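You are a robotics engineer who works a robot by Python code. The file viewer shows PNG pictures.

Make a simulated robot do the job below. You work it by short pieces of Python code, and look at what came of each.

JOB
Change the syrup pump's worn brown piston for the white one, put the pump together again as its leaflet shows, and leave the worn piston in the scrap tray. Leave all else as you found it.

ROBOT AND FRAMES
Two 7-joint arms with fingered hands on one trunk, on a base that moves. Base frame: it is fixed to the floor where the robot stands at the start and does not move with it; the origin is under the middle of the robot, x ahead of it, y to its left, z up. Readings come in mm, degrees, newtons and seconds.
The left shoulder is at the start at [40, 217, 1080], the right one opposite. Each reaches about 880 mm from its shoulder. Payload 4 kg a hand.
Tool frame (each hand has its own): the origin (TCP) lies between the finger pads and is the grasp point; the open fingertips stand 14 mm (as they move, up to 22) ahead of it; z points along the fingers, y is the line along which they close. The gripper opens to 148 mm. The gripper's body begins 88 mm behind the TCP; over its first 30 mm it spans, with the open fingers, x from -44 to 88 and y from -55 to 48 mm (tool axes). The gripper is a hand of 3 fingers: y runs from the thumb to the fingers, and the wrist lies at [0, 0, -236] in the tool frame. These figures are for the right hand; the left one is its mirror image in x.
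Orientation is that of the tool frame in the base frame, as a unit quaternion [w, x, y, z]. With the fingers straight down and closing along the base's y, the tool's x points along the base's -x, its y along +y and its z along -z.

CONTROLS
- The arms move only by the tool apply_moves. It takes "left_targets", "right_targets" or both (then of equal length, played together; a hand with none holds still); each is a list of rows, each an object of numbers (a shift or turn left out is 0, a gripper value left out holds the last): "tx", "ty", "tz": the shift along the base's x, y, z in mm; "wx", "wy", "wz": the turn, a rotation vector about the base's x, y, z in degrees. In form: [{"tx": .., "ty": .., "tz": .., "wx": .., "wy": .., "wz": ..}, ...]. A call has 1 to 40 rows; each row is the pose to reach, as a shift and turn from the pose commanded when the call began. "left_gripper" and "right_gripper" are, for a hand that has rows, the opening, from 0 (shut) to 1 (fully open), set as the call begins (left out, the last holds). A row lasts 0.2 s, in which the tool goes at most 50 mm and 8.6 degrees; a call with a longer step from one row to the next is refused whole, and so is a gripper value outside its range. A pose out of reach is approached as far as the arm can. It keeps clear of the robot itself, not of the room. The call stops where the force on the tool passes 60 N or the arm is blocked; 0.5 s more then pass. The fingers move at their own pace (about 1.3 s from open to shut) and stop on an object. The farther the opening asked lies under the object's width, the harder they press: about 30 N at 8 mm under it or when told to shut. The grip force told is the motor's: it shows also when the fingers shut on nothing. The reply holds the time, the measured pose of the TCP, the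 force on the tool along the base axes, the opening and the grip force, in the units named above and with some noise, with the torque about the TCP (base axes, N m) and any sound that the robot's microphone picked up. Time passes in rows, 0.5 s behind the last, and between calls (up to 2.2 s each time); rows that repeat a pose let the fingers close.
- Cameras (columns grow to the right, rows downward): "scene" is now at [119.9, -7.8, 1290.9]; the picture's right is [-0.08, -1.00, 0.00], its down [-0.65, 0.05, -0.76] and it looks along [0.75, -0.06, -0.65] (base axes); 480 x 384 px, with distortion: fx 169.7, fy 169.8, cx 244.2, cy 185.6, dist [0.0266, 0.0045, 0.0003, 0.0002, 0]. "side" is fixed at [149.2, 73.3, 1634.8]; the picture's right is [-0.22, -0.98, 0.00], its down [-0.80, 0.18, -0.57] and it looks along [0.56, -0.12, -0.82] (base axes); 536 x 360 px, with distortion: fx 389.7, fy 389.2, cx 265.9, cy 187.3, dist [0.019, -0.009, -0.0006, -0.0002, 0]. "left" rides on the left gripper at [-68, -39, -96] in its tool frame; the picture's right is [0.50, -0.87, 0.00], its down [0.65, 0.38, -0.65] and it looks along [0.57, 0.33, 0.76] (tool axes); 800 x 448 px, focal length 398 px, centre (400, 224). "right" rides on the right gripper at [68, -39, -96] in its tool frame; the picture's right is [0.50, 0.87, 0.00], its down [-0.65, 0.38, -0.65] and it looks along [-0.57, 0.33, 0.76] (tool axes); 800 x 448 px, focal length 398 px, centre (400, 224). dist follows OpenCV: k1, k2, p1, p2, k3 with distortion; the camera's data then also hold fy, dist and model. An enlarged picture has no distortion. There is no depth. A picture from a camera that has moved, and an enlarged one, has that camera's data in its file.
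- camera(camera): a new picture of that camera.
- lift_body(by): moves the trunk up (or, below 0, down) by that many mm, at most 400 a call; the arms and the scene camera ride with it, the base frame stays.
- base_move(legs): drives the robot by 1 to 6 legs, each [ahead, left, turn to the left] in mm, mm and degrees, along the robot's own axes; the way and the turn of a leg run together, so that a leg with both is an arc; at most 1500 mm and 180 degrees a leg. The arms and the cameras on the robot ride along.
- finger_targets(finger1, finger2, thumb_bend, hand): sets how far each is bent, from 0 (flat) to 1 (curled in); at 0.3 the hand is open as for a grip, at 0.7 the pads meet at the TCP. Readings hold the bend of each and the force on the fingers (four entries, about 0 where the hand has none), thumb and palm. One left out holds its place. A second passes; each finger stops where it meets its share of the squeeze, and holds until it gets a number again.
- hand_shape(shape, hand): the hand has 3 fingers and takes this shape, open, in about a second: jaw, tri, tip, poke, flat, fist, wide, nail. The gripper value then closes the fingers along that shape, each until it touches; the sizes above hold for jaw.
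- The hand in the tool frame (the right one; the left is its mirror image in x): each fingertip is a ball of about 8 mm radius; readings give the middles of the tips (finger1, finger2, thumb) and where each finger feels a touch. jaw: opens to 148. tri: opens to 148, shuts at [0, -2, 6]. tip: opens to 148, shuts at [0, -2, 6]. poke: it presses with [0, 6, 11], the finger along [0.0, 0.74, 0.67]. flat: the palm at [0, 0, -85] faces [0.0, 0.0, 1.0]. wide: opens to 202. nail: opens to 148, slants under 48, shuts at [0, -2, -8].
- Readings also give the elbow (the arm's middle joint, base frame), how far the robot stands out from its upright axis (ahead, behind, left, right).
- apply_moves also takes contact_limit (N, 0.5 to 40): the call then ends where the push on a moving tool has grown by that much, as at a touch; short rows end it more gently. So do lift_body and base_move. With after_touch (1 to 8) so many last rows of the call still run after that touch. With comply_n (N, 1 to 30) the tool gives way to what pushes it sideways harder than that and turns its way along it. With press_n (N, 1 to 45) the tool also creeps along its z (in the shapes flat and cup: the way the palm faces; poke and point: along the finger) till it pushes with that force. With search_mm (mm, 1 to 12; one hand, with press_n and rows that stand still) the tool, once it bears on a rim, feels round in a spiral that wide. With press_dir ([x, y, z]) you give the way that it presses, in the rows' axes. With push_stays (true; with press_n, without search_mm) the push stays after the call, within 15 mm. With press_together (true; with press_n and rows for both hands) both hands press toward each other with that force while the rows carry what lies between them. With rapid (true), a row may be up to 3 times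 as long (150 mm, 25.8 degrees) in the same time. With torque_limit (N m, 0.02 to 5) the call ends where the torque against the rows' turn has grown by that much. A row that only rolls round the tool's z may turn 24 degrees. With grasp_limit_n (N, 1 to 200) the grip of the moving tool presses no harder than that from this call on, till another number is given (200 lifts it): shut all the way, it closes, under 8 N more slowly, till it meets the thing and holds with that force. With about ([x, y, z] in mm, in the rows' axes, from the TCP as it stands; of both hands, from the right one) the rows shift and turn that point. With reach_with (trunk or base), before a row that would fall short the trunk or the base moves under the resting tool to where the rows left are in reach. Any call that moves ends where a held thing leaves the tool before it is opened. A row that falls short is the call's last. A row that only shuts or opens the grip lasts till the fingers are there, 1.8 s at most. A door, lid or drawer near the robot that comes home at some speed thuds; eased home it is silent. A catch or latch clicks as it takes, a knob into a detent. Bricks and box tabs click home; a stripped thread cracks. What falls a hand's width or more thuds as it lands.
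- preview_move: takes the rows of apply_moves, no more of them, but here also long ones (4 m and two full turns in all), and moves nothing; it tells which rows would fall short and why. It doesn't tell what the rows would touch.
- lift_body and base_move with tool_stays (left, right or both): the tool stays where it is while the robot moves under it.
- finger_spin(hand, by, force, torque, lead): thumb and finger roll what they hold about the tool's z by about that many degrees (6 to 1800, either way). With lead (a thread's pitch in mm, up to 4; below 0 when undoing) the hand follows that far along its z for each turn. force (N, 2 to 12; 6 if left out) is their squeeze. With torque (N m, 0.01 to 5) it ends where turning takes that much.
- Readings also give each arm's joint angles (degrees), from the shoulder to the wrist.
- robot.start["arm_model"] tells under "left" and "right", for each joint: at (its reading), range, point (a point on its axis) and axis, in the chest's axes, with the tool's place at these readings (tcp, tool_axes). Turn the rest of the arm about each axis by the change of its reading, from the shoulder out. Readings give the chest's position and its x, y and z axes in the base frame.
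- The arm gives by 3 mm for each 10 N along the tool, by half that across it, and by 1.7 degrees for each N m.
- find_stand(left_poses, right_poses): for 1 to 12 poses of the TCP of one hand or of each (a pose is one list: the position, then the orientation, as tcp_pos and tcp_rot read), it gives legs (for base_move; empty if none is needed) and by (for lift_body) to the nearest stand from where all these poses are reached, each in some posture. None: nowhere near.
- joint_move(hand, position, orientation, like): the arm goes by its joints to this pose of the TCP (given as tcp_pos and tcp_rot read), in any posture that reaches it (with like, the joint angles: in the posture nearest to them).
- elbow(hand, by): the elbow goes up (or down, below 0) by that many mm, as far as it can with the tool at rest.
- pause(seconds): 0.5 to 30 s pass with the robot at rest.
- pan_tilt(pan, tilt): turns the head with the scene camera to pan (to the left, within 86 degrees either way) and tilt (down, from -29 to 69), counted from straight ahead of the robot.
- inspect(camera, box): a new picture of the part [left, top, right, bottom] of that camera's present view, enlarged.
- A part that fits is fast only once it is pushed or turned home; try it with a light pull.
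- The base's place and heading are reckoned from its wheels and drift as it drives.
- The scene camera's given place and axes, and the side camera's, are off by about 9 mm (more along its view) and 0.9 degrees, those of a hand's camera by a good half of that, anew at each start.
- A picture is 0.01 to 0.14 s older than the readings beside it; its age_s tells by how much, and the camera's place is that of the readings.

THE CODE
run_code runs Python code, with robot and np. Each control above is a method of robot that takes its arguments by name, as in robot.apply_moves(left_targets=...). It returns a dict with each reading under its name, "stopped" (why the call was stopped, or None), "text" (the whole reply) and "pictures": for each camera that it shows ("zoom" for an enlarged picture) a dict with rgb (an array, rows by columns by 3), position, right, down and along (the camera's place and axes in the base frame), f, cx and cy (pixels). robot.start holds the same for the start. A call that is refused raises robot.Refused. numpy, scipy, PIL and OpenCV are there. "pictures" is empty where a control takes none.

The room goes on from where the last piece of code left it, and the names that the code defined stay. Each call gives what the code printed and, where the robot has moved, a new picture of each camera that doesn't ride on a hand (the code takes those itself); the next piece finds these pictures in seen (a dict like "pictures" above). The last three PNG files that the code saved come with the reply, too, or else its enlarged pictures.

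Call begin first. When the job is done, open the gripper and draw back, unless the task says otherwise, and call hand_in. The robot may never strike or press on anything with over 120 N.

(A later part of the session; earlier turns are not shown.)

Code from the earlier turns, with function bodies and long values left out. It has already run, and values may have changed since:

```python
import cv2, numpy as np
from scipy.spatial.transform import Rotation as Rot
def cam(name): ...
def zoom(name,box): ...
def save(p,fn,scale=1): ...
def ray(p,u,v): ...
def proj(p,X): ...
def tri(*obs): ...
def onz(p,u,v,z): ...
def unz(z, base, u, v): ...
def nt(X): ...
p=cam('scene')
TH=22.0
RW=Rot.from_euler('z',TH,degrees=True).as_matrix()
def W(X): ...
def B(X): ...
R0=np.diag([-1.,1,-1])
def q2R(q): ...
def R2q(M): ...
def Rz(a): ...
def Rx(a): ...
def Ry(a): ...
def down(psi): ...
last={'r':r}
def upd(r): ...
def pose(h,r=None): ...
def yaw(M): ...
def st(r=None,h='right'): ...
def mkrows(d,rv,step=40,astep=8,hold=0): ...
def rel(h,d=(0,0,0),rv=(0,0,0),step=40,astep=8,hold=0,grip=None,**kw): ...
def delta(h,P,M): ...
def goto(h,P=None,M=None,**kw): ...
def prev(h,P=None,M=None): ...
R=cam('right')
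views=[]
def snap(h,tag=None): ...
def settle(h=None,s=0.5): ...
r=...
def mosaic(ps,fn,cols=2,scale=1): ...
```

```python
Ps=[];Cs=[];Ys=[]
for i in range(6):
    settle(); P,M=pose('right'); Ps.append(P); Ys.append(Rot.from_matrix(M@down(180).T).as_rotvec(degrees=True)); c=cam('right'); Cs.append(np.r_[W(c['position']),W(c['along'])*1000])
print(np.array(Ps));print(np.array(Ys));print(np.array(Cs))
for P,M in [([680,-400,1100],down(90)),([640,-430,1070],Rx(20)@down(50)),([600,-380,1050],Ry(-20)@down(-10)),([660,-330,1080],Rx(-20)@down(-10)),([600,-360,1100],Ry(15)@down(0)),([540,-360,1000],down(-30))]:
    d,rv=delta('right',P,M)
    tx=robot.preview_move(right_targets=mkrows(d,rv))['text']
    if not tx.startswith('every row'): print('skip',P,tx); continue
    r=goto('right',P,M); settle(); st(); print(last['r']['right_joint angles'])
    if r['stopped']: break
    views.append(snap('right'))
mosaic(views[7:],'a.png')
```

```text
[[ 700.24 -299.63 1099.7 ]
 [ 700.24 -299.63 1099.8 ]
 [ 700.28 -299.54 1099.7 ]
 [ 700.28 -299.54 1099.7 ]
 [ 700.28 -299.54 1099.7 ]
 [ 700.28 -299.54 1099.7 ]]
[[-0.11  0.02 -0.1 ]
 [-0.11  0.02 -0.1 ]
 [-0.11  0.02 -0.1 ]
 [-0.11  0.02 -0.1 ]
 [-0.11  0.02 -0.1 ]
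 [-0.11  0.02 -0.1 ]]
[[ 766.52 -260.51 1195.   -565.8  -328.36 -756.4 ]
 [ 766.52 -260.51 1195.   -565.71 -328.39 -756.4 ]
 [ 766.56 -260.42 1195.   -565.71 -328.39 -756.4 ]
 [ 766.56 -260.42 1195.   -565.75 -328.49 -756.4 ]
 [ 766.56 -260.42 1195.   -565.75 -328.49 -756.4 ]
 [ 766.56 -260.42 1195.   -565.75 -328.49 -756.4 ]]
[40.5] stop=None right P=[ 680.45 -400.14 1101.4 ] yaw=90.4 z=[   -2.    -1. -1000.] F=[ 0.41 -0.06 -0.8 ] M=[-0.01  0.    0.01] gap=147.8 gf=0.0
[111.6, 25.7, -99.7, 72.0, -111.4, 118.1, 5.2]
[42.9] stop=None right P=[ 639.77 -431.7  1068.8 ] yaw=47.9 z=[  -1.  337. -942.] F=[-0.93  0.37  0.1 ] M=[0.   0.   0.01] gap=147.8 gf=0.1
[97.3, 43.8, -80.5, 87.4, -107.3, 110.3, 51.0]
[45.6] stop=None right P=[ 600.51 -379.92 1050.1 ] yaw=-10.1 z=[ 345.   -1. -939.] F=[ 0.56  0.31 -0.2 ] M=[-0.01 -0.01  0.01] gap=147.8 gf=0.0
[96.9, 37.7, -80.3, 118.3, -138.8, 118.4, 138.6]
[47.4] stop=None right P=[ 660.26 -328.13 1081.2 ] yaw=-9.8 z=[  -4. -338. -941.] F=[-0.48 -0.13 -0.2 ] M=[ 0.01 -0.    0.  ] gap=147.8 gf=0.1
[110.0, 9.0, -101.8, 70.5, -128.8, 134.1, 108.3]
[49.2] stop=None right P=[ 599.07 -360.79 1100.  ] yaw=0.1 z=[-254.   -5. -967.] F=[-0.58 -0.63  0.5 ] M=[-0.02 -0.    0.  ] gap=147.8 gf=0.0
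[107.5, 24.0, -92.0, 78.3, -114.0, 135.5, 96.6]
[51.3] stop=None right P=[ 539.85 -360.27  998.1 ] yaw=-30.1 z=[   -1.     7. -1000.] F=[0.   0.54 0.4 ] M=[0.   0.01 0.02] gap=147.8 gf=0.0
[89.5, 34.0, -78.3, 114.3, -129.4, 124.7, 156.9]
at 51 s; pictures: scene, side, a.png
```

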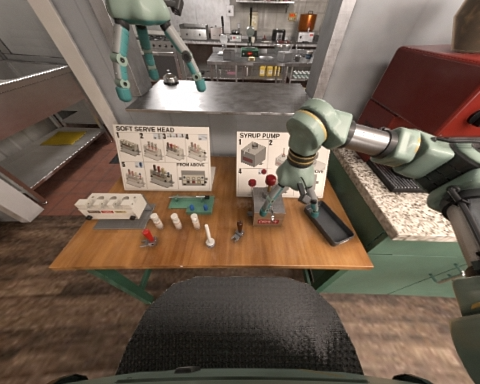

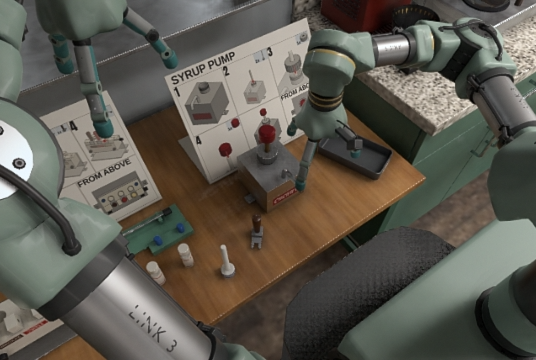

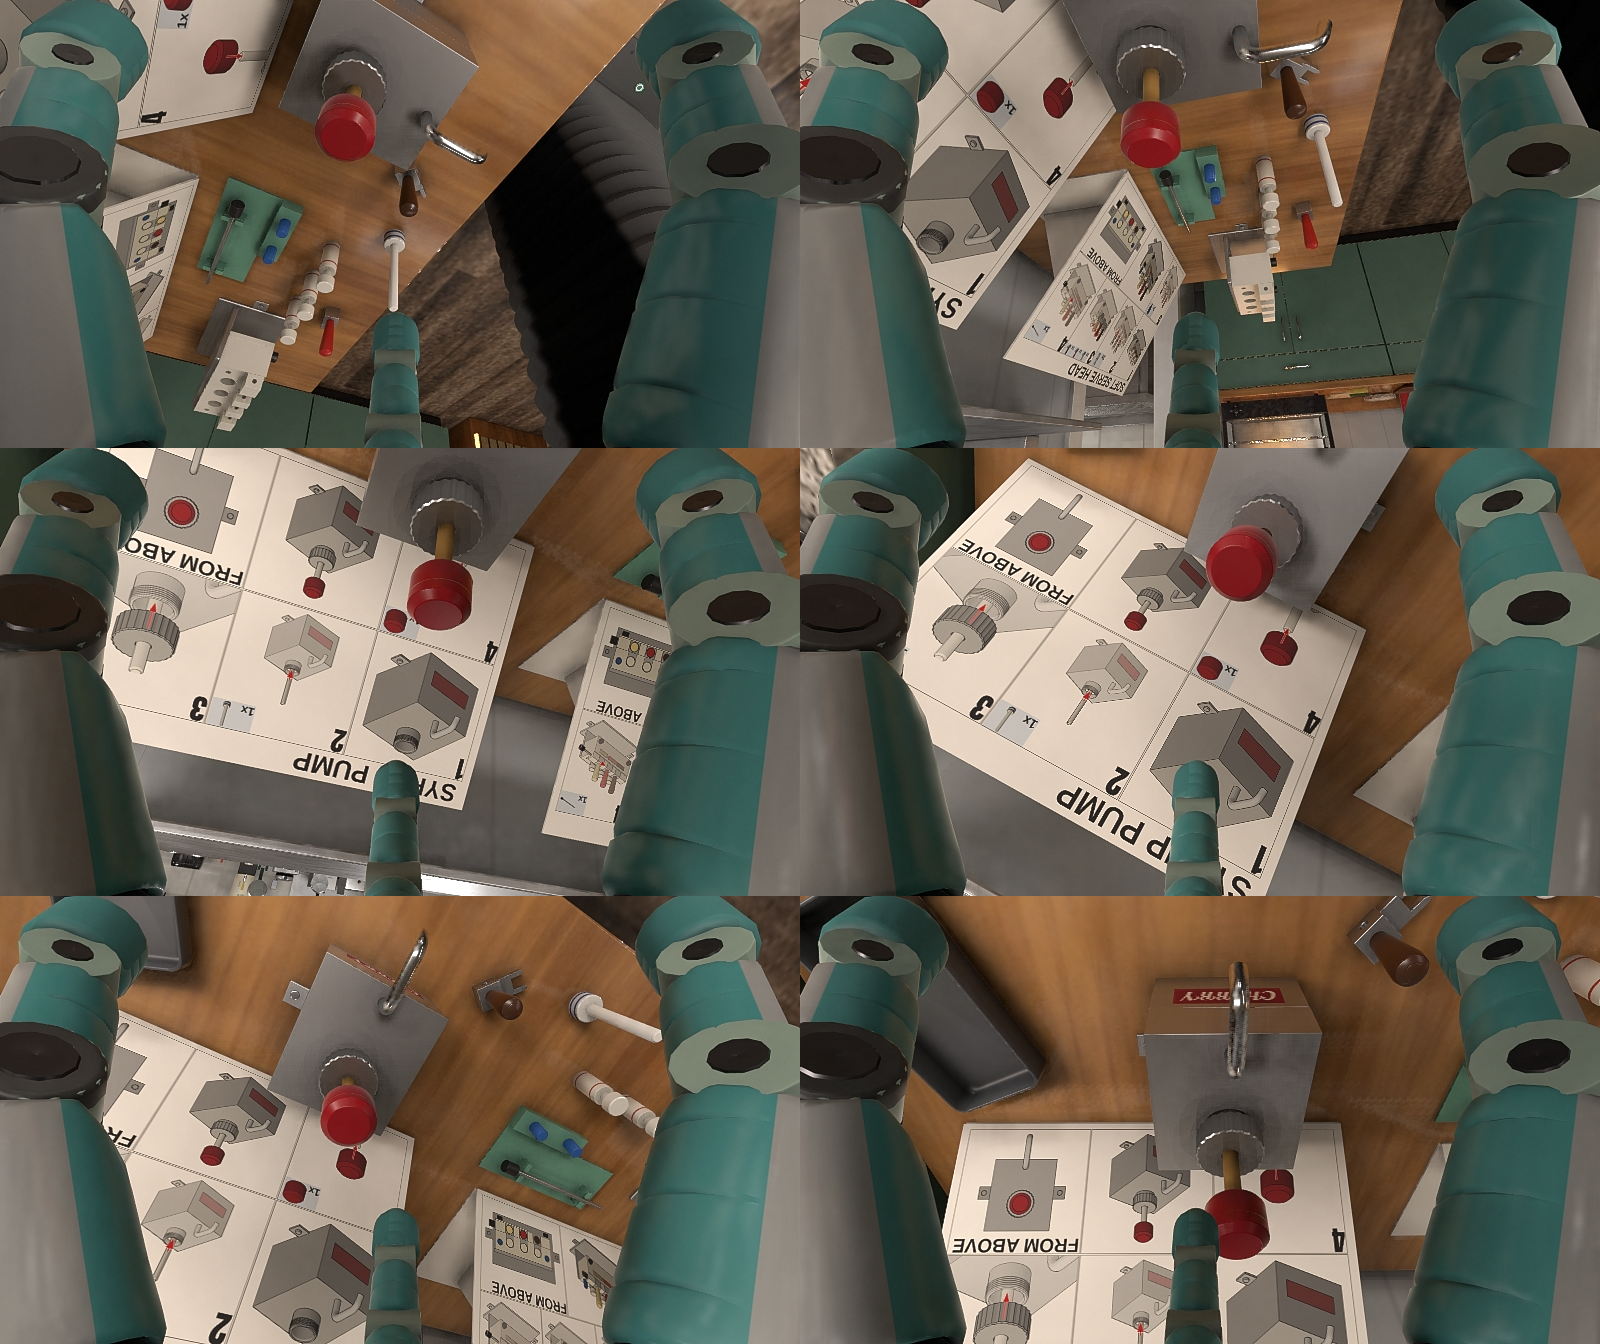

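```python
from scipy.optimize import least_squares
from scipy.sparse import lil_matrix
def mount(p):
    Rc=RW.T@np.stack([p['right'],p['down'],p['along']],1)
    return p['M'].T@(W(p['position'])-p['P']), p['M'].T@Rc
for v in views[:13:3]:
    a,b=mount(v); print(a,np.round(b.T.ravel()*1000))
def fingermask(h):
    m=np.full((448,800),255,np.uint8)
    cv2.fillPoly(m,[np.array([[0,0],[135,0],[158,40],[130,110],[125,220],[172,420],[172,448],[0,448]])],0)
    cv2.fillPoly(m,[np.array([[800,0],[650,0],[625,50],[655,120],[655,200],[598,400],[598,448],[800,448]])],0)
    cv2.rectangle(m,(358,305),(430,448),0,-1)
    return m if h=='right' else m[:,::-1].copy()
sift=cv2.SIFT_create(nfeatures=3000,contrastThreshold=0.02)
def feats(v):
    g=cv2.cvtColor(np.asarray(v['rgb']).astype(np.uint8),cv2.COLOR_RGB2GRAY)
    g2=cv2.resize(g,None,fx=2,fy=2,interpolation=cv2.INTER_CUBIC)
    k,d=sift.detectAndCompute(g2,cv2.resize(fingermask(v['h']),None,fx=2,fy=2,interpolation=cv2.INTER_NEAREST))
    uv=np.array([kk.pt for kk in k]); uv=(uv-0.25+0.5)/2   # continuous coords, pixel centre at +0.5
    return uv,d
def calibrate(views,t0,Rm0,f0=397.5):
    F=[feats(v) for v in views]
    bf=cv2.BFMatcher()
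    prs=[]
    def rays(v,uv,tm,Rm,f):
        d=np.c_[(uv[:,0]-400)/f,(uv[:,1]-224)/f,np.ones(len(uv))]@(v['M']@Rm).T
        return v['P']+v['M']@tm, d/np.linalg.norm(d,axis=1)[:,None]
    def gap(o1,d1,o2,d2):
        nn=np.cross(d1,d2);s=np.linalg.norm(nn,axis=1);b=o2-o1
        t1=np.einsum('ij,ij->i',np.cross(b,d2),nn)/s**2; t2=np.einsum('ij,ij->i',np.cross(b,d1),nn)/s**2
        return (nn@b)/s,t1,t2
    for i in range(len(views)):
        for j in range(i+1,len(views)):
            ms=[m for m,n2 in bf.knnMatch(F[i][1],F[j][1],k=2) if m.distance<0.72*n2.distance]
            if len(ms)<5: continue
            a=F[i][0][[m.queryIdx for m in ms]];b=F[j][0][[m.trainIdx for m in ms]]
            g,t1,t2=gap(*rays(views[i],a,t0,Rm0,f0),*rays(views[j],b,t0,Rm0,f0))
            ok=(np.abs(g)<12)&(t1>100)&(t2>100)&(t1<900)&(t2<900)
            if ok.sum()>=5: prs.append((i,j,a[ok],b[ok]))
    print('pairs',len(prs),'matches',sum(len(p[2]) for p in prs))
    N=len(views)
    def res(x,detail=False):
        tm=t0+x[:3];Rm=Rm0@Rot.from_rotvec(x[3:6],degrees=True).as_matrix();f=f0+x[6]
        vs=[dict(P=v['P']+x[7+6*k:10+6*k],M=Rot.from_rotvec(x[10+6*k:13+6*k],degrees=True).as_matrix()@v['M']) for k,v in enumerate(views)]
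        out=[]
        for i,j,a,b in prs:
            g,t1,t2=gap(*rays(vs[i],a,tm,Rm,f),*rays(vs[j],b,tm,Rm,f))
            out.append(g/np.sqrt(t1**2+t2**2)*f/0.3)
        e=np.concatenate(out)
        if detail: return e*0.3
        e=np.sign(e)*np.sqrt(np.log1p(e**2))*0.6
        pv=x[7:].reshape(N,6)/np.array([.3,.3,.3,.06,.06,.06])
        return np.r_[e,x[:3]/5,x[3:6]/0.6,x[6]/1.0,pv.ravel()]
    s=least_squares(res,np.zeros(7+6*N),x_scale=np.r_[1,1,1,.2,.2,.2,1,np.tile([.3,.3,.3,.06,.06,.06],N)])
    x=s.x; cov=np.linalg.inv(s.jac.T@s.jac)
    print('mount corr',x[:7],'sd',np.sqrt(np.diag(cov))[:7],'med err px',np.median(np.abs(res(x,True))),'before',np.median(np.abs(res(x*0,True))))
    print(x[7:].reshape(N,6))
    return t0+x[:3],Rm0@Rot.from_rotvec(x[3:6],degrees=True).as_matrix(),f0+x[6],x[7:].reshape(N,6)
ms=[mount(v) for v in views]
t0=np.mean([m[0] for m in ms],0);Rm0=Rot.from_matrix([m[1] for m in ms]).mean().as_matrix()
import time;tt=time.time()
CAL={'right':calibrate(views,t0,Rm0)}
NOM={'right':(t0,Rm0)}
print(time.time()-tt,CAL['right'][0])
```

```text
[ 67.34 -39.7  -96.32] [ 502.  865.    0. -655.  380. -654. -565.  328.  757.]
[ 67.89 -37.42 -96.16] [ 500.  866.    1. -654.  378. -655. -568.  326.  756.]
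[ 66.66 -40.25 -95.3 ] [ 500.  866.   -2. -657.  377. -653. -565.  328.  757.]
[ 67.59 -38.98 -97.61] [ 499.  867.   -1. -656.  376. -655. -567.  327.  756.]
[ 68.84 -38.84 -96.62] [ 501.  865.   -0. -656.  379. -653. -565.  327.  758.]
pairs 63 matches 6599
mount corr [-2.64  5.08 -4.61 -0.04 -0.36  0.03 -0.12] sd [0.46 0.39 0.73 0.04 0.07 0.07 0.55] med err px 0.11132917163640745 before 0.7221465158443353
[[-0.16 -0.06 -0.02  0.02  0.06  0.11]
 [ 0.2   0.72  0.35 -0.07 -0.03  0.03]
 [ 0.55  0.16 -0.13  0.06 -0.05  0.03]
 [ 0.51  0.35 -0.11  0.02 -0.09 -0.01]
 [ 0.11  0.19  0.01 -0.07 -0.02 -0.  ]
 [ 0.04 -0.06 -0.04  0.01  0.01 -0.  ]
 [-0.15  0.03  0.2   0.    0.03  0.  ]
 [-0.29 -0.42 -0.27 -0.03  0.09 -0.05]
 [ 0.39 -0.36  0.13 -0.03 -0.1   0.  ]
 [-0.19 -0.01  0.36  0.15 -0.03 -0.11]
 [-0.47 -0.47 -0.39 -0.07  0.06  0.  ]
 [-0.03 -0.27 -0.29  0.    0.03 -0.05]
 [-0.51  0.2   0.2   0.01  0.    0.03]]
54.90320563316345 [  65.36  -33.56 -100.62]
at 51 s; pictures: none, as the robot has not moved
```

```python
def calib(p,h=None,P=None,M=None):
    h=h or p['h'];P=p['P'] if P is None else P;M=p['M'] if M is None else M
    tm,Rm,f,_=CAL[h];Rc=M@Rm
    q=dict(p);q.update(position=P+M@tm,right=Rc[:,0],down=Rc[:,1],along=Rc[:,2],P=P,M=M,h=h);return q
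V=[]
for v,c in zip(views,CAL['right'][3]):
    V.append(calib(v,'right',v['P']+c[:3],Rot.from_rotvec(c[3:],degrees=True).as_matrix()@v['M']))
def csnap(h):
    return calib(snap(h))
def czoom(h,box):
    P,M=pose(h); return calib(zoom(h,box),h,P,M)
def czoomat(h,X,half=60):
    P,M=pose(h); c=calib(dict(f=397.5,cx=400,cy=224),h,P,M); u,v=proj(c,X)
    hw=half*800/448
    u=min(max(u,hw),800-hw);v=min(max(v,half),448-half)
    return czoom(h,[round(u-hw),round(v-half),round(u+hw),round(v+half)])
def circ(c,r,n=72,ax=(0,0,1)):
    ax=np.array(ax,float);ax/=np.linalg.norm(ax);e1=np.cross(ax,[0,1,0]);e1/=np.linalg.norm(e1);e2=np.cross(ax,e1)
    a=np.linspace(0,2*np.pi,n,endpoint=False)
    return np.array(c)+r*(np.outer(np.cos(a),e1)+np.outer(np.sin(a),e2))
def projs(p,X):
    d=np.atleast_2d(X)-p['position'];z=d@p['along']
    return np.c_[p['cx']+p['f']*(d@p['right'])/z,p['cy']+p['f']*(d@p['down'])/z]
def overlay(p,curves,scale=1,col=(0,255,0)):
    im=np.ascontiguousarray(np.asarray(p['rgb']).astype(np.uint8))
    if scale!=1: im=cv2.resize(im,None,fx=scale,fy=scale,interpolation=cv2.INTER_CUBIC)
    for c in curves:
        for u,v in projs(p,c)*scale:
            if abs(u)<1e4 and abs(v)<1e4: cv2.circle(im,(int(u),int(v)),1,col,-1)
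    return im
print('box FR top',tri((V[0],372,50),(V[4],523,86),(V[5],471,138),(V[6],430,158),(V[7],478,64),(V[11],329,53),(V[12],344,138)))
print('box FL top',tri((V[0],491,107),(V[1],545,73),(V[3],506,146),(V[5],365,173),(V[6],317,101),(V[11],447,119),(V[12],522,138)))
print('knob top',tri((V[1],423,207),(V[2],369,88),(V[3],394,198),(V[4],410,180),(V[5],381,137),(V[6],430,100),(V[7],346,136),(V[10],439,124),(V[11],349,227)))
print('white top',tri((V[3],630,262),(V[4],465,320),(V[5],263,278),(V[7],393,308),(V[8],537,205)))
print('screw',tri((V[0],348,65),(V[1],358,25),(V[4],451,17),(V[5],458,42),(V[11],295,100)))
z1=czoom('right',[340,200,560,380]); save(z1,'a.png')
```

```text
box FR top (array([ 598.43, -395.96,  859.71]), [7.7, 0.4, 1.4, 1.0, 0.9, 4.7, 2.2])
box FL top (array([ 596.11, -276.53,  858.41]), [0.5, 0.4, 1.2, 0.4, 0.7, 3.0, 2.1])
knob top (array([ 682.05, -335.06,  962.38]), [0.7, 1.0, 1.7, 0.3, 1.4, 1.5, 1.3, 1.7, 0.3])
white top (array([ 518.26, -108.76,  893.29]), [0.7, 0.7, 0.6, 0.5, 1.2])
screw (array([ 662.31, -407.51,  765.09]), [0.3, 1.6, 1.8, 0.6, 0.6])
at 51 s; pictures: a.png
```

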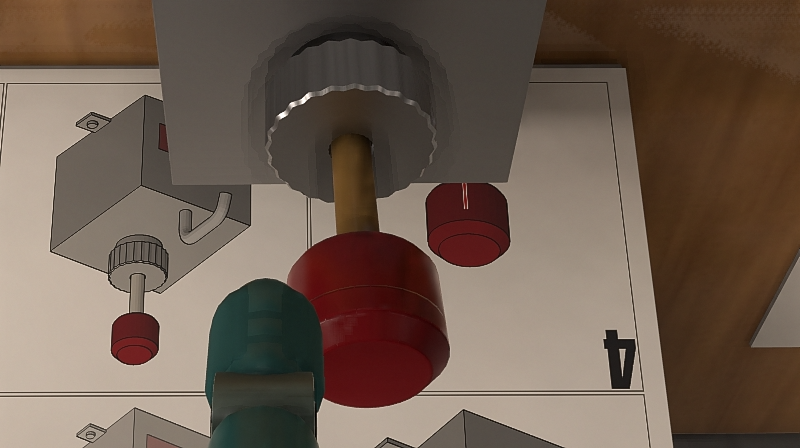

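```python
from scipy.spatial import ConvexHull
def redmask(p):
    a=np.asarray(p['rgb']).astype(float)
    return ((a[...,0]>2.3*a[...,1])&(a[...,0]>40)&(a[...,2]>0.75*a[...,1])).astype(np.uint8)
def blob(p,X,mask):
    m=cv2.morphologyEx(mask,cv2.MORPH_CLOSE,np.ones((3,3)))
    cs,_=cv2.findContours(m,cv2.RETR_EXTERNAL,cv2.CHAIN_APPROX_NONE)
    u,v=proj(p,X)
    c=max(cs,key=lambda c:cv2.pointPolygonTest(c,(float(u),float(v)),True))
    return c[:,0,:]+0.5
def hulld(pts,uv):
    eq=ConvexHull(pts).equations
    return (uv@eq[:,:2].T+eq[:,2]).max(1)
cons=[blob(v,[682,-335,955],redmask(v)) for v in V]
def knobpts(x): 
    return np.vstack([circ([x[0],x[1],x[2]],x[3]),circ([x[0],x[1],x[4]],x[3]),circ([x[0],x[1],x[5]],x[6])])
def res(x):
    return np.concatenate([hulld(projs(v,knobpts(x)),c[::2])+0.5 for v,c in zip(V,cons)])
s=least_squares(res,[682,-335,935,19,955,962,15],loss='cauchy',f_scale=0.7);print(s.x,np.median(np.abs(s.fun)));KN=s.x
for v,c in zip(V,cons):
    s2=least_squares(lambda y:hulld(projs(v,knobpts(np.r_[y,KN[2:]])),c)+0.5,KN[:2],loss='cauchy',f_scale=0.7);print(s2.x,end=' ')
ax=KN[:2]
print()
print('collar top centre',onz(z1,352,143,893),onz(z1,352,143,890))
cur=[knobpts(KN),circ([*ax,892],24),circ([*ax,870],24),circ([*ax,892],5.5)]
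save(overlay(z1,cur,2),'a.png')
```

```text
[ 681.19 -335.55  936.4    16.15  966.22  961.35   19.57] 0.6774667303477031
[ 681.38 -335.53] [ 681.22 -335.79] [ 680.77 -334.93] [ 681.1  -335.65] [ 681.28 -336.  ] [ 681.08 -335.26] [ 681.41 -336.26] [ 680.99 -335.46] [ 681.01 -335.52] [ 681.07 -335.66] [ 681.12 -334.86] [ 681.24 -335.41] [ 681.65 -335.78] 
collar top centre [ 677.23 -335.34  893.  ] [ 680.3  -335.03  890.  ]
at 51 s; pictures: a.png
```

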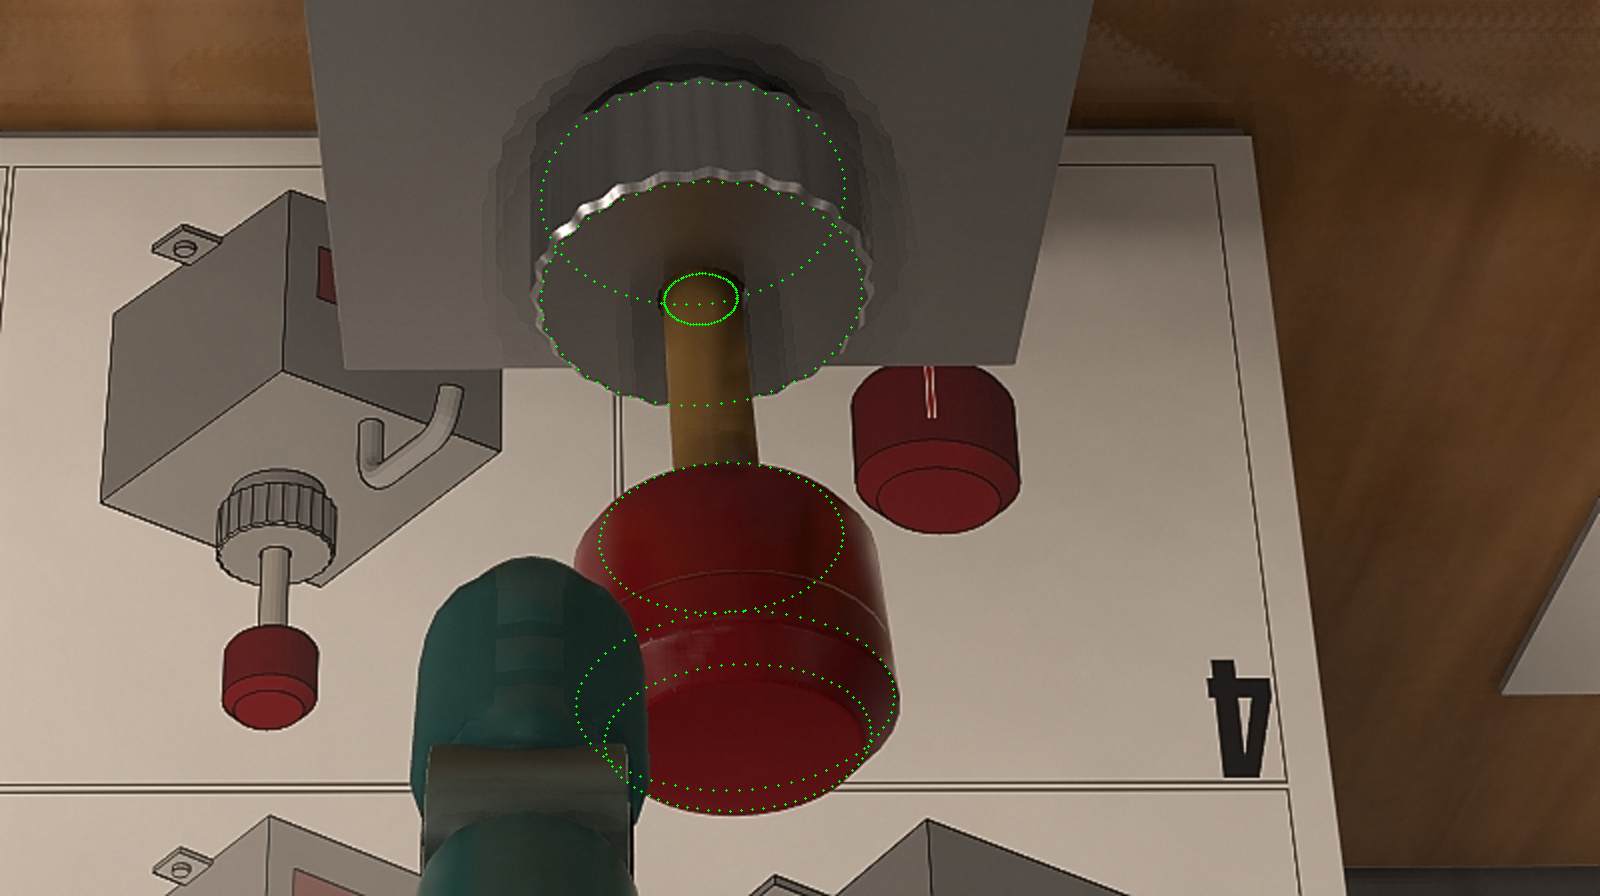

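```python
s=least_squares(res,[681.2,-335.5,940,19.6,960,967,15.5],loss='cauchy',f_scale=0.5);print(s.x,np.median(np.abs(s.fun)));KN=s.x
ax=KN[:2].copy()
cur=[knobpts(KN),circ([*ax,891],25),circ([*ax,871],25),circ([*ax,891],6)]
save(overlay(z1,cur,2),'a.png')
def crop(im,c,hw):
    u,v=int(c[0]),int(c[1]);p=np.pad(im,((hw,hw),(hw,hw),(0,0)));return p[max(v,0):max(v,0)+2*hw,max(u,0):max(u,0)+2*hw]
mosaic([crop(overlay(V[k],cur,3),proj(V[k],[*ax,920])*3,250) for k in (0,1,3,4,8,9)],'b.png',3)
print(tri((V[0],513,248),(V[1],533,249),(V[3],399,269),(V[4],271,216),(V[7],198,178),(V[8],327,168),(V[11],476,294)))
print('leaf BL',tri((V[0],450,200),(V[1],475,196),(V[2],505,86),(V[4],313,156),(V[7],254,112),(V[8],316,110),(V[11],414,239),(V[12],542,227)))
print('leaf TL',tri((V[2],533,374),(V[3],234,428),(V[8],157,329),(V[9],462,361)))
```

```text
[ 680.8  -335.54  939.57   18.09  964.23  967.02   15.3 ] 1.0484921380170675
(array([799.8 , -65.45, 756.49]), [13.0, 2.6, 5.9, 5.3, 2.2, 3.4, 3.5])
leaf BL (array([ 759.85, -201.95,  769.15]), [1.7, 2.4, 1.2, 0.5, 2.5, 6.5, 5.5, 2.9])
leaf TL (array([ 910.83, -201.54, 1025.34]), [0.2, 0.5, 0.3, 0.5])
at 51 s; pictures: a.png, b.png
```

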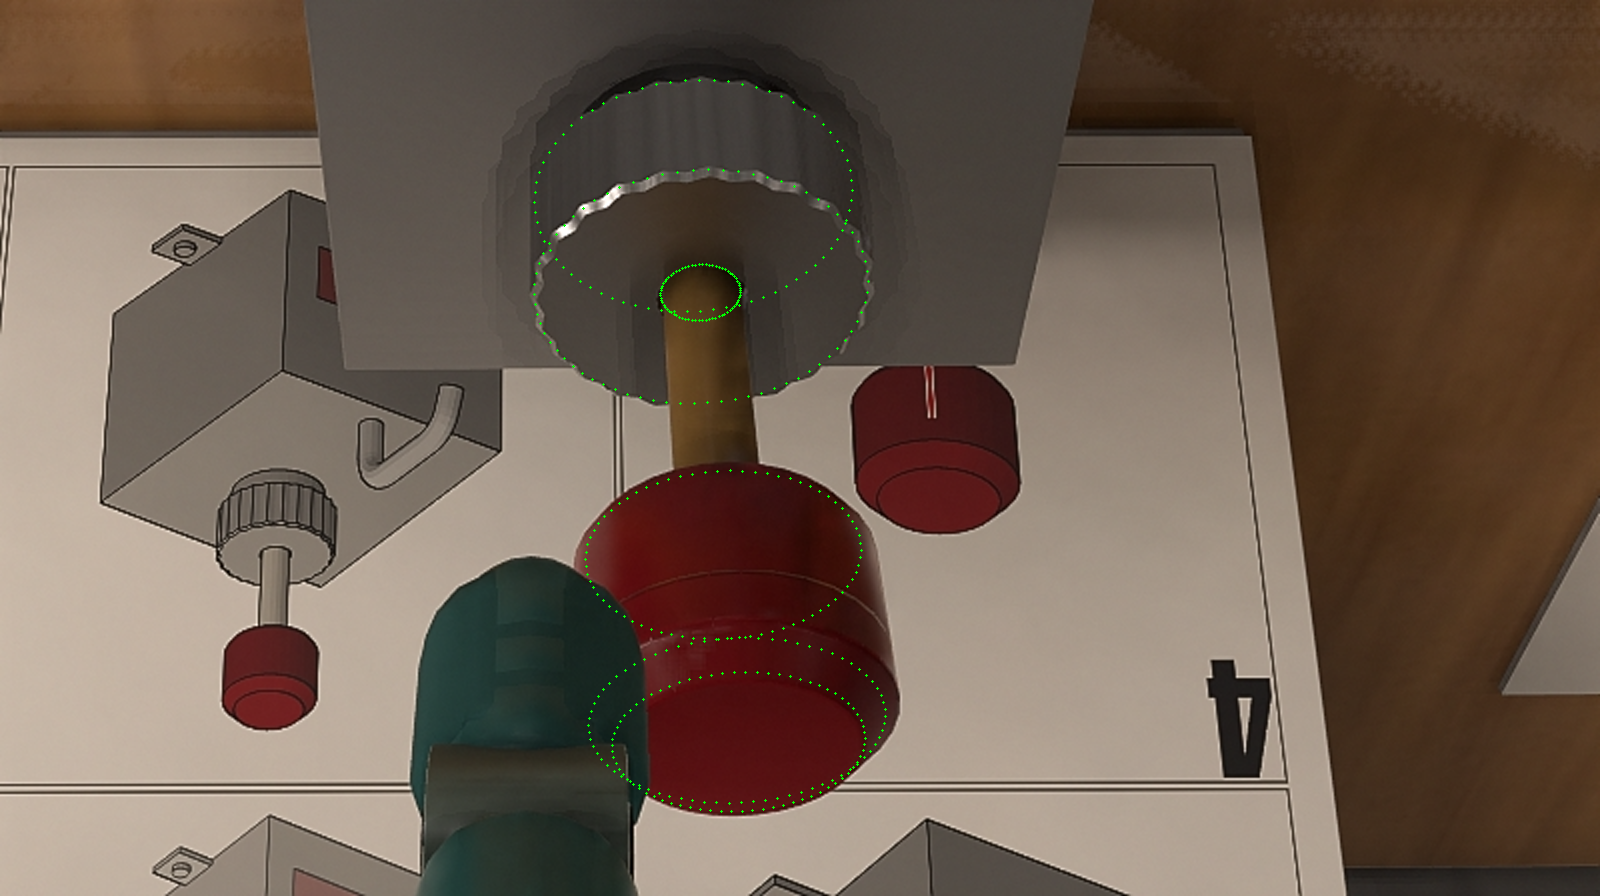

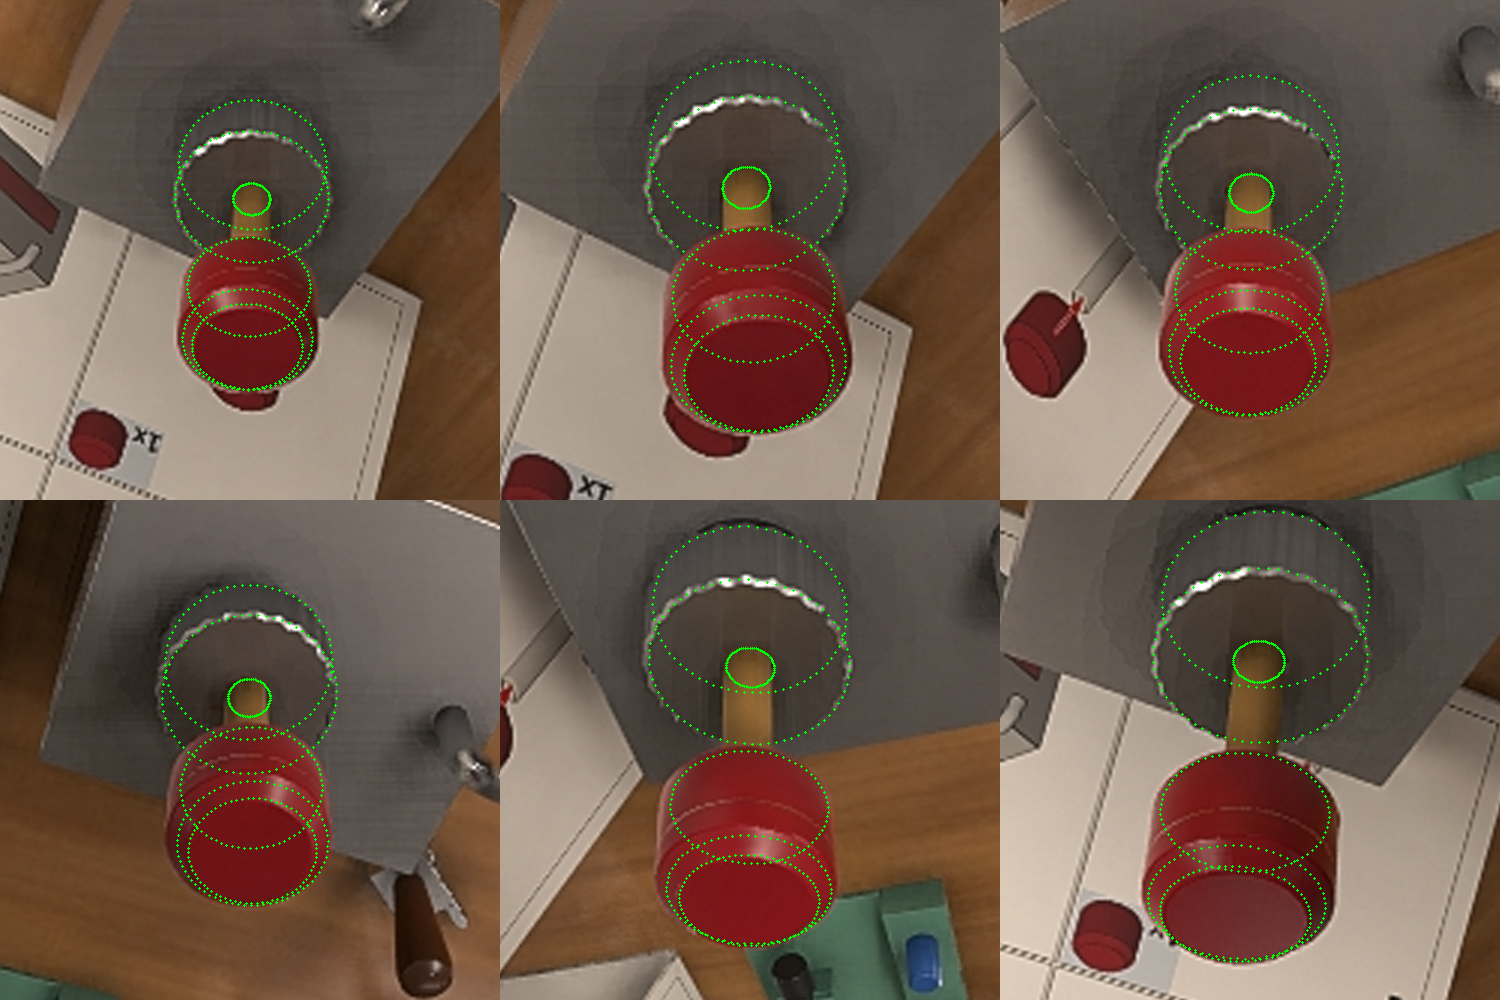

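```python
AX=np.array([681.1,-335.6])
def safe_goto(h,P,M,**kw):
    d,rv=delta(h,P,M)
    tx=robot.preview_move(**{h+'_targets':mkrows(d,rv)})['text']
    if not tx.startswith('every row'): print('SKIP',P,tx); return None
    r=goto(h,P,M,**kw); 
    if r['stopped']: print('STOPPED',r['stopped'])
    return r
safe_goto('right',[520,-540,1120],down(0)); st()
lv=[]
def tilt(az,a):  # lean tool z toward azimuth az by a degrees
    return Rot.from_rotvec(np.array([np.sin(np.radians(az)),-np.cos(np.radians(az)),0])*a,degrees=True).as_matrix()
for P,M in [([640,-100,1180],down(70)),([680,-220,1110],down(110)),([600,-240,1090],down(160)),([560,-300,1080],down(195)),([580,-200,1060],tilt(-50,25)@down(160)),([660,-180,1040],tilt(-85,25)@down(125)),([720,-250,1100],down(90)),([620,-260,1110],tilt(30,15)@down(150)),([560,-160,1120],tilt(150,12)@down(170)),([580,-120,1080],tilt(-30,15)@down(200))]:
    r=safe_goto('left',P,M)
    if r is None: continue
    settle(); st(h='left'); print(last['r']['left_joint angles'])
    if r['stopped']: break
    lv.append(snap('left'))
mosaic(lv,'a.png',3,0.7)
```

```text
[53.4] stop=None right P=[ 520.6  -541.66 1119.9 ] yaw=-0.1 z=[   -2.     2. -1000.] F=[-1.06 -0.22  0.5 ] M=[0.01 0.01 0.03] gap=147.8 gf=0.1
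[57.1] stop=None left P=[ 637.28  -99.37 1179.9 ] yaw=69.9 z=[    1.    -2. -1000.] F=[ 0.65 -0.26 -0.4 ] M=[ 0.03  0.01 -0.03] gap=147.6 gf=0.0
[121.4, 22.5, -100.4, 74.4, -105.6, 123.6, -11.2]
[59.3] stop=None left P=[ 680.37 -220.96 1109.  ] yaw=110.2 z=[   -1.     4. -1000.] F=[0.58 0.09 0.4 ] M=[ 0.02  0.02 -0.02] gap=147.6 gf=0.1
[110.1, 4.0, -95.7, 56.7, -112.3, 120.6, 32.0]
[61.7] stop=None left P=[ 600.85 -239.2  1090.9 ] yaw=159.7 z=[    1.     4. -1000.] F=[0.48 0.13 0.6 ] M=[ 0.01 -0.    0.02] gap=147.6 gf=0.1
[105.4, 9.5, -85.3, 82.3, -118.7, 123.0, 101.9]
[63.8] stop=None left P=[ 558.39 -299.7  1079.9 ] yaw=-164.9 z=[   -0.    -2. -1000.] F=[ 0.55 -0.76  0.1 ] M=[0.01 0.02 0.01] gap=147.6 gf=0.1
[100.8, 1.8, -78.5, 84.4, -126.3, 128.3, 144.2]
[66.0] stop=None left P=[ 581.3  -200.02 1060.7 ] yaw=162.8 z=[ 278. -323. -905.] F=[-0.73 -0.46 -0.2 ] M=[-0.    0.02 -0.03] gap=147.6 gf=0.1
[89.7, 29.0, -69.9, 116.6, -130.9, 106.6, 123.3]
[68.1] stop=None left P=[ 660.77 -179.5  1039.6 ] yaw=127.5 z=[  34. -421. -906.] F=[ 0.09 -0.04  0.1 ] M=[-0.04 -0.01 -0.03] gap=147.6 gf=0.1
[89.4, 27.9, -74.0, 86.1, -111.4, 99.9, 63.2]
[70.5] stop=None left P=[ 720.8 -252.5 1101. ] yaw=89.6 z=[   -4.     2. -1000.] F=[0.24 0.33 0.6 ] M=[-0.01  0.   -0.03] gap=147.6 gf=0.0
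[108.2, -11.9, -102.9, 22.9, -111.4, 124.5, -8.9]
[73.1] stop=None left P=[ 618.22 -258.4  1108.6 ] yaw=149.5 z=[ 224.  132. -966.] F=[-0.11 -0.28  0.1 ] M=[ 0.01 -0.01  0.04] gap=147.6 gf=0.0
[110.7, 3.7, -89.7, 83.1, -126.7, 122.9, 96.5]
[75.0] stop=None left P=[ 561.89 -158.64 1120.1 ] yaw=170.1 z=[-182.  107. -977.] F=[0.24 0.87 0.3 ] M=[ 0.    0.   -0.02] gap=147.6 gf=0.1
[110.3, 17.0, -89.2, 85.6, -114.4, 136.5, 100.4]
[77.1] stop=None left P=[ 578.77 -120.59 1080.7 ] yaw=-158.7 z=[ 226. -126. -966.] F=[-1.    0.19  0.7 ] M=[-0.    0.04 -0.03] gap=147.6 gf=0.0
[94.5, 33.8, -70.4, 114.5, -132.3, 123.1, 148.2]
at 77 s; pictures: scene, side, a.png
```

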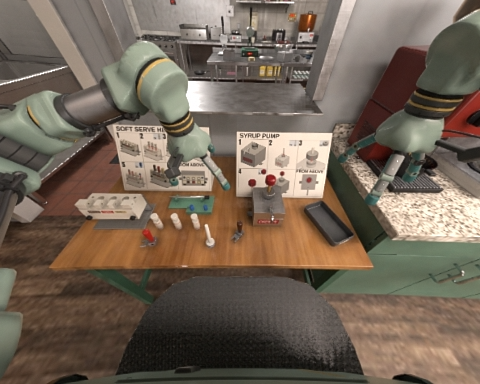

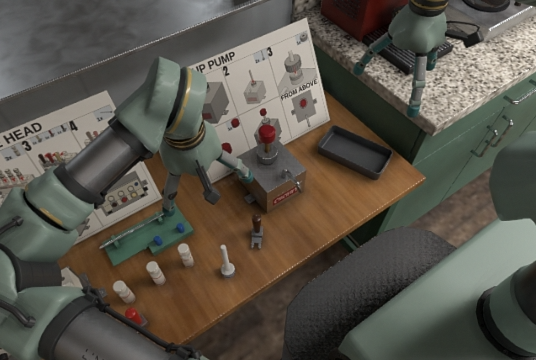

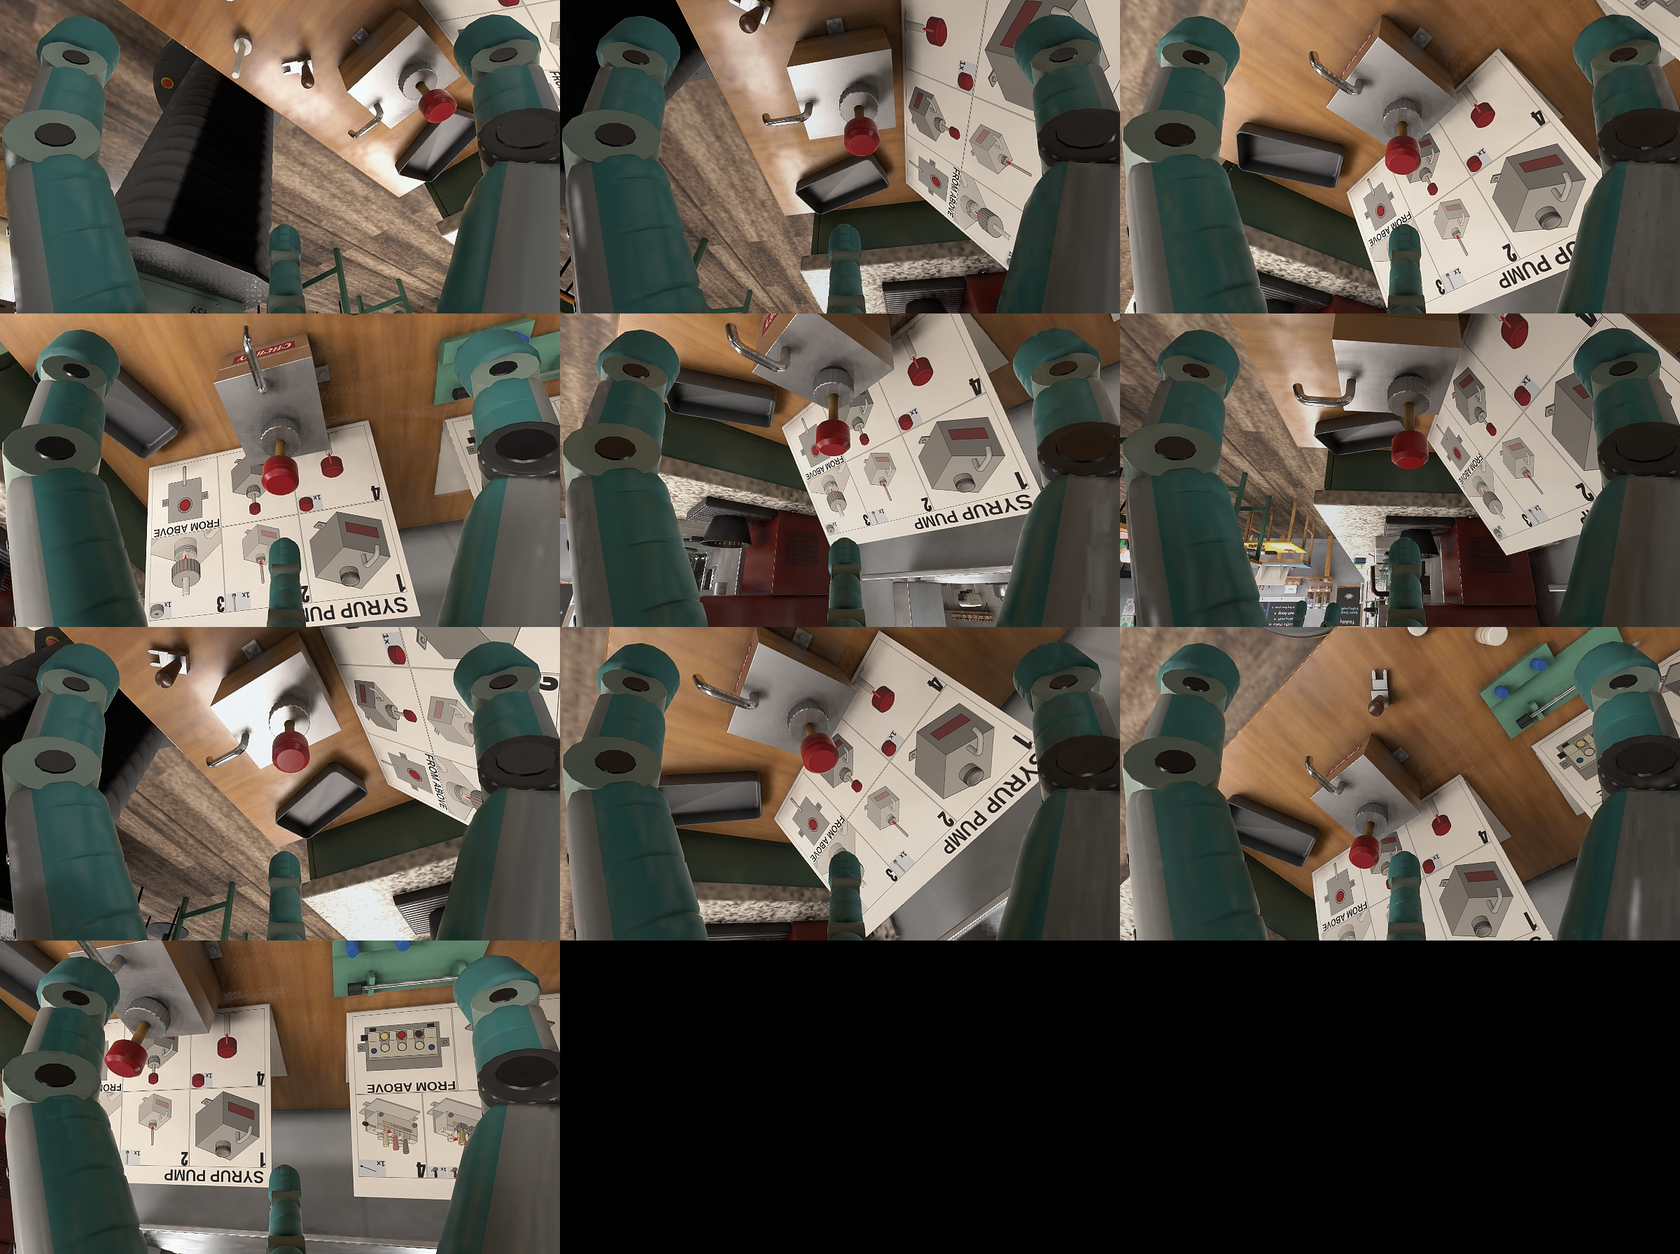

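```python
_fm=fingermask
def fingermask(h):
    m=_fm(h)
    if h=='left': m=cv2.erode(m,np.ones((31,31),np.uint8))
    return m
ms=[mount(v) for v in lv]
t0=np.mean([m[0] for m in ms],0);Rm0=Rot.from_matrix([m[1] for m in ms]).mean().as_matrix()
NOM['left']=(t0,Rm0);print(t0)
CAL['left']=calibrate(lv,t0,Rm0);print(CAL['left'][0])
LV=[calib(v,'left',v['P']+c[:3],Rot.from_rotvec(c[3:],degrees=True).as_matrix()@v['M']) for v,c in zip(lv,CAL['left'][3])]
def knobm(x,y,z=941): return [circ([x,y,z],20),circ([x,y,z+20],20),circ([x,y,z+26],15)]
cur=knobm(*AX)+[circ([*AX,891],25),circ([*AX,871],25),circ([*AX,891],6)]
mosaic([crop(overlay(LV[k],cur,3),proj(LV[k],[*AX,920])*3,250) for k in (1,2,3,4,5,6)],'b.png',3)
```

```text
[-68.06 -38.95 -96.01]
pairs 38 matches 3210
mount corr [-0.98  1.65 -2.43 -0.15 -0.23  0.34 -0.38] sd [0.49 0.53 0.8  0.06 0.07 0.07 0.6 ] med err px 0.12216686769655306 before 0.6264984075240774
[[-0.02 -0.06  0.06 -0.03  0.01 -0.01]
 [-0.18 -0.08 -0.07  0.03  0.01 -0.09]
 [-0.1   0.15 -0.03  0.04  0.02  0.05]
 [ 0.47  0.03  0.06  0.04 -0.07 -0.02]
 [-0.27 -0.02 -0.23 -0.05  0.09 -0.  ]
 [-0.19 -0.23 -0.04 -0.    0.02 -0.02]
 [ 0.43  0.16  0.02  0.02 -0.04  0.07]
 [ 0.02  0.15  0.44 -0.03 -0.08 -0.04]
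 [-0.13 -0.3  -0.25 -0.02  0.06 -0.01]
 [-0.03  0.21  0.06  0.02 -0.01  0.01]]
[-69.04 -37.3  -98.44]
at 77 s; pictures: b.png
```

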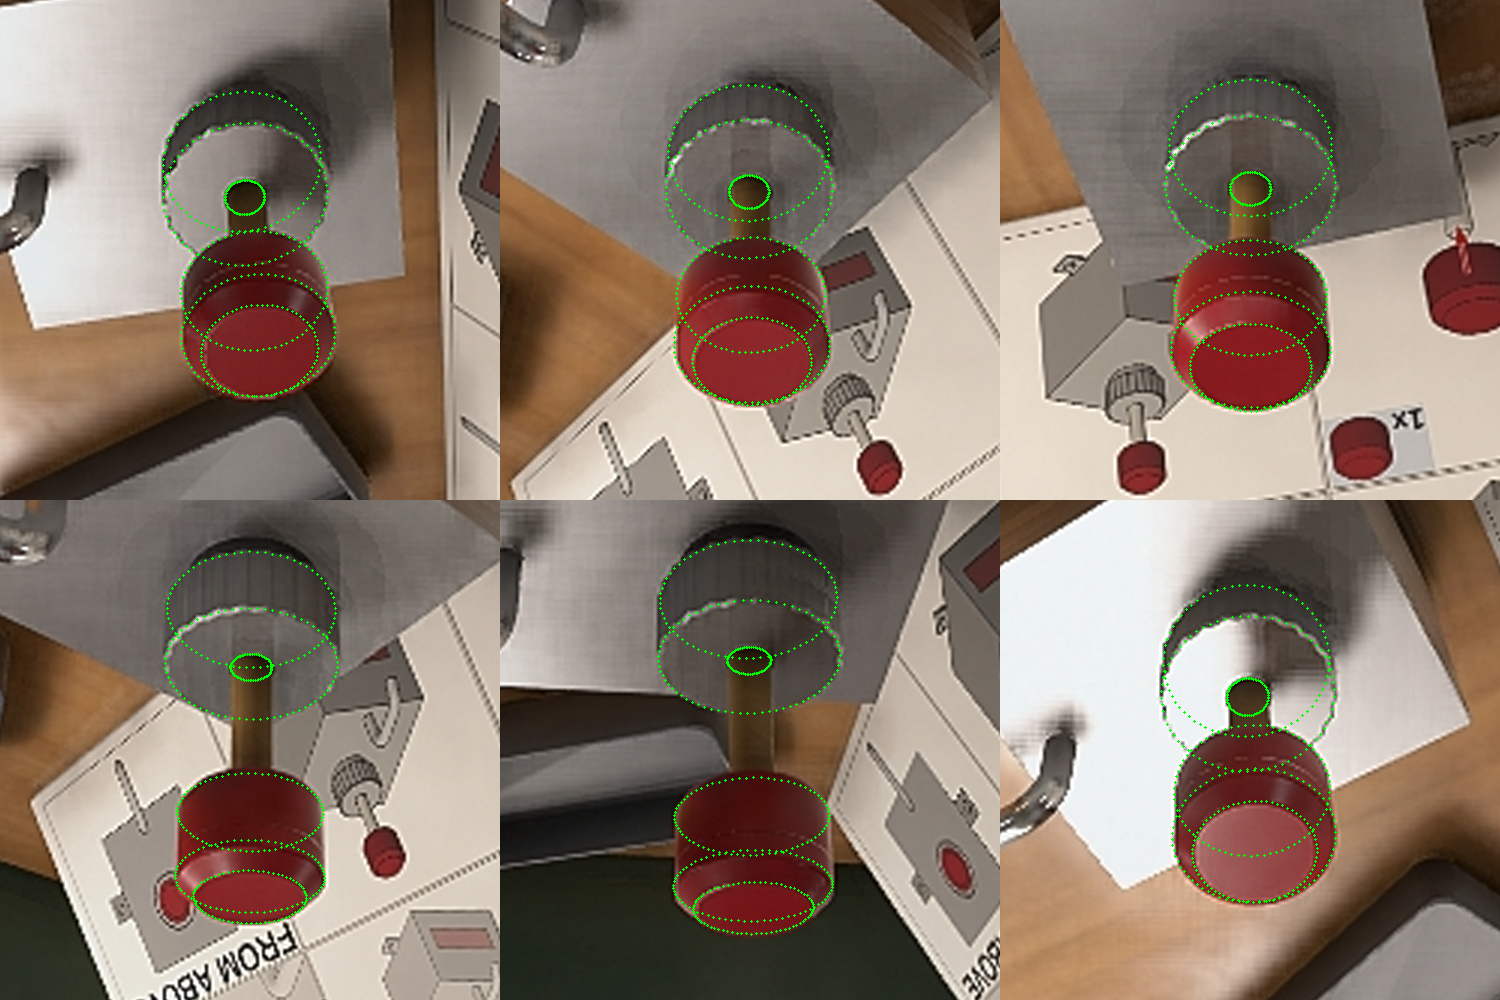

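```python
OBS=([660,-90,1000],tilt(-87,35)@down(123))
safe_goto('left',[660,-80,1080],tilt(-87,25)@down(125))
safe_goto('left',*OBS); settle(); st(h='left')
safe_goto('right',[560,-400,1060],down(0))
for sh in ['jaw','tri','tip']:
    upd(robot.hand_shape(shape=sh,hand='right'))
    for g in [0.6,0.34,0.27,0.08]:
        r=rel('right',grip=g,hold=2); print(sh,g,r['right_finger_gap'],r['right_bend'],r['right_fingertips'])
        if g==0.27:
            settle(); last[sh]=csnap('right')
upd(robot.hand_shape(shape='jaw',hand='right'))
mosaic([last['jaw'],last['tri'],last['tip'],csnap('left')],'a.png')
```

```text
[81.1] stop=None left P=[ 660.29  -89.14 1002.1 ] yaw=127.6 z=[  25. -572. -820.] F=[-0.15  0.71  0.1 ] M=[ 0.01 -0.01  0.01] gap=147.6 gf=0.1
jaw 0.6 88.0 [0.46, 0.46, 0.46] [[44.7, 26.0, 5.4], [-44.7, 26.5, 6.1], [-0.7, -51.2, 5.3]]
jaw 0.34 49.0 [0.56, 0.56, 0.57] [[28.9, 15.8, 5.7], [-29.2, 16.1, 5.7], [0.4, -32.9, 6.2]]
jaw 0.27 37.7 [0.6, 0.6, 0.6] [[24.1, 13.2, 6.2], [-23.7, 12.8, 6.4], [0.1, -28.4, 6.1]]
jaw 0.08 12.7 [0.67, 0.67, 0.67] [[11.8, 7.3, 6.0], [-12.1, 7.3, 6.3], [-0.3, -14.4, 6.1]]
tri 0.6 88.5 [0.46, 0.46, 0.46] [[44.5, 25.7, 6.3], [-44.9, 25.8, 6.4], [-0.7, -52.2, 5.7]]
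tri 0.34 50.1 [0.57, 0.57, 0.56] [[28.0, 16.0, 6.2], [-28.4, 16.8, 6.4], [0.3, -33.4, 6.7]]
tri 0.27 40.1 [0.6, 0.6, 0.59] [[22.8, 15.0, 5.9], [-23.2, 13.6, 5.7], [0.5, -27.0, 6.4]]
tri 0.08 12.9 [0.67, 0.67, 0.67] [[12.6, 6.4, 5.3], [-11.6, 6.4, 5.0], [-0.2, -13.9, 5.8]]
tip 0.6 88.4 [0.46, 0.46, 0.46] [[44.1, 26.5, 5.7], [-45.3, 26.1, 5.8], [0.6, -51.4, 5.5]]
tip 0.34 50.0 [0.57, 0.57, 0.57] [[28.9, 16.1, 6.5], [-29.2, 16.1, 5.8], [-0.5, -32.1, 6.5]]
tip 0.27 39.1 [0.6, 0.6, 0.59] [[21.9, 13.6, 6.2], [-22.5, 12.6, 6.6], [-0.1, -27.8, 5.7]]
tip 0.08 11.8 [0.67, 0.67, 0.67] [[12.7, 6.8, 5.5], [-11.8, 6.8, 5.9], [0.6, -13.8, 5.6]]
at 107 s; pictures: scene, side, a.png
```

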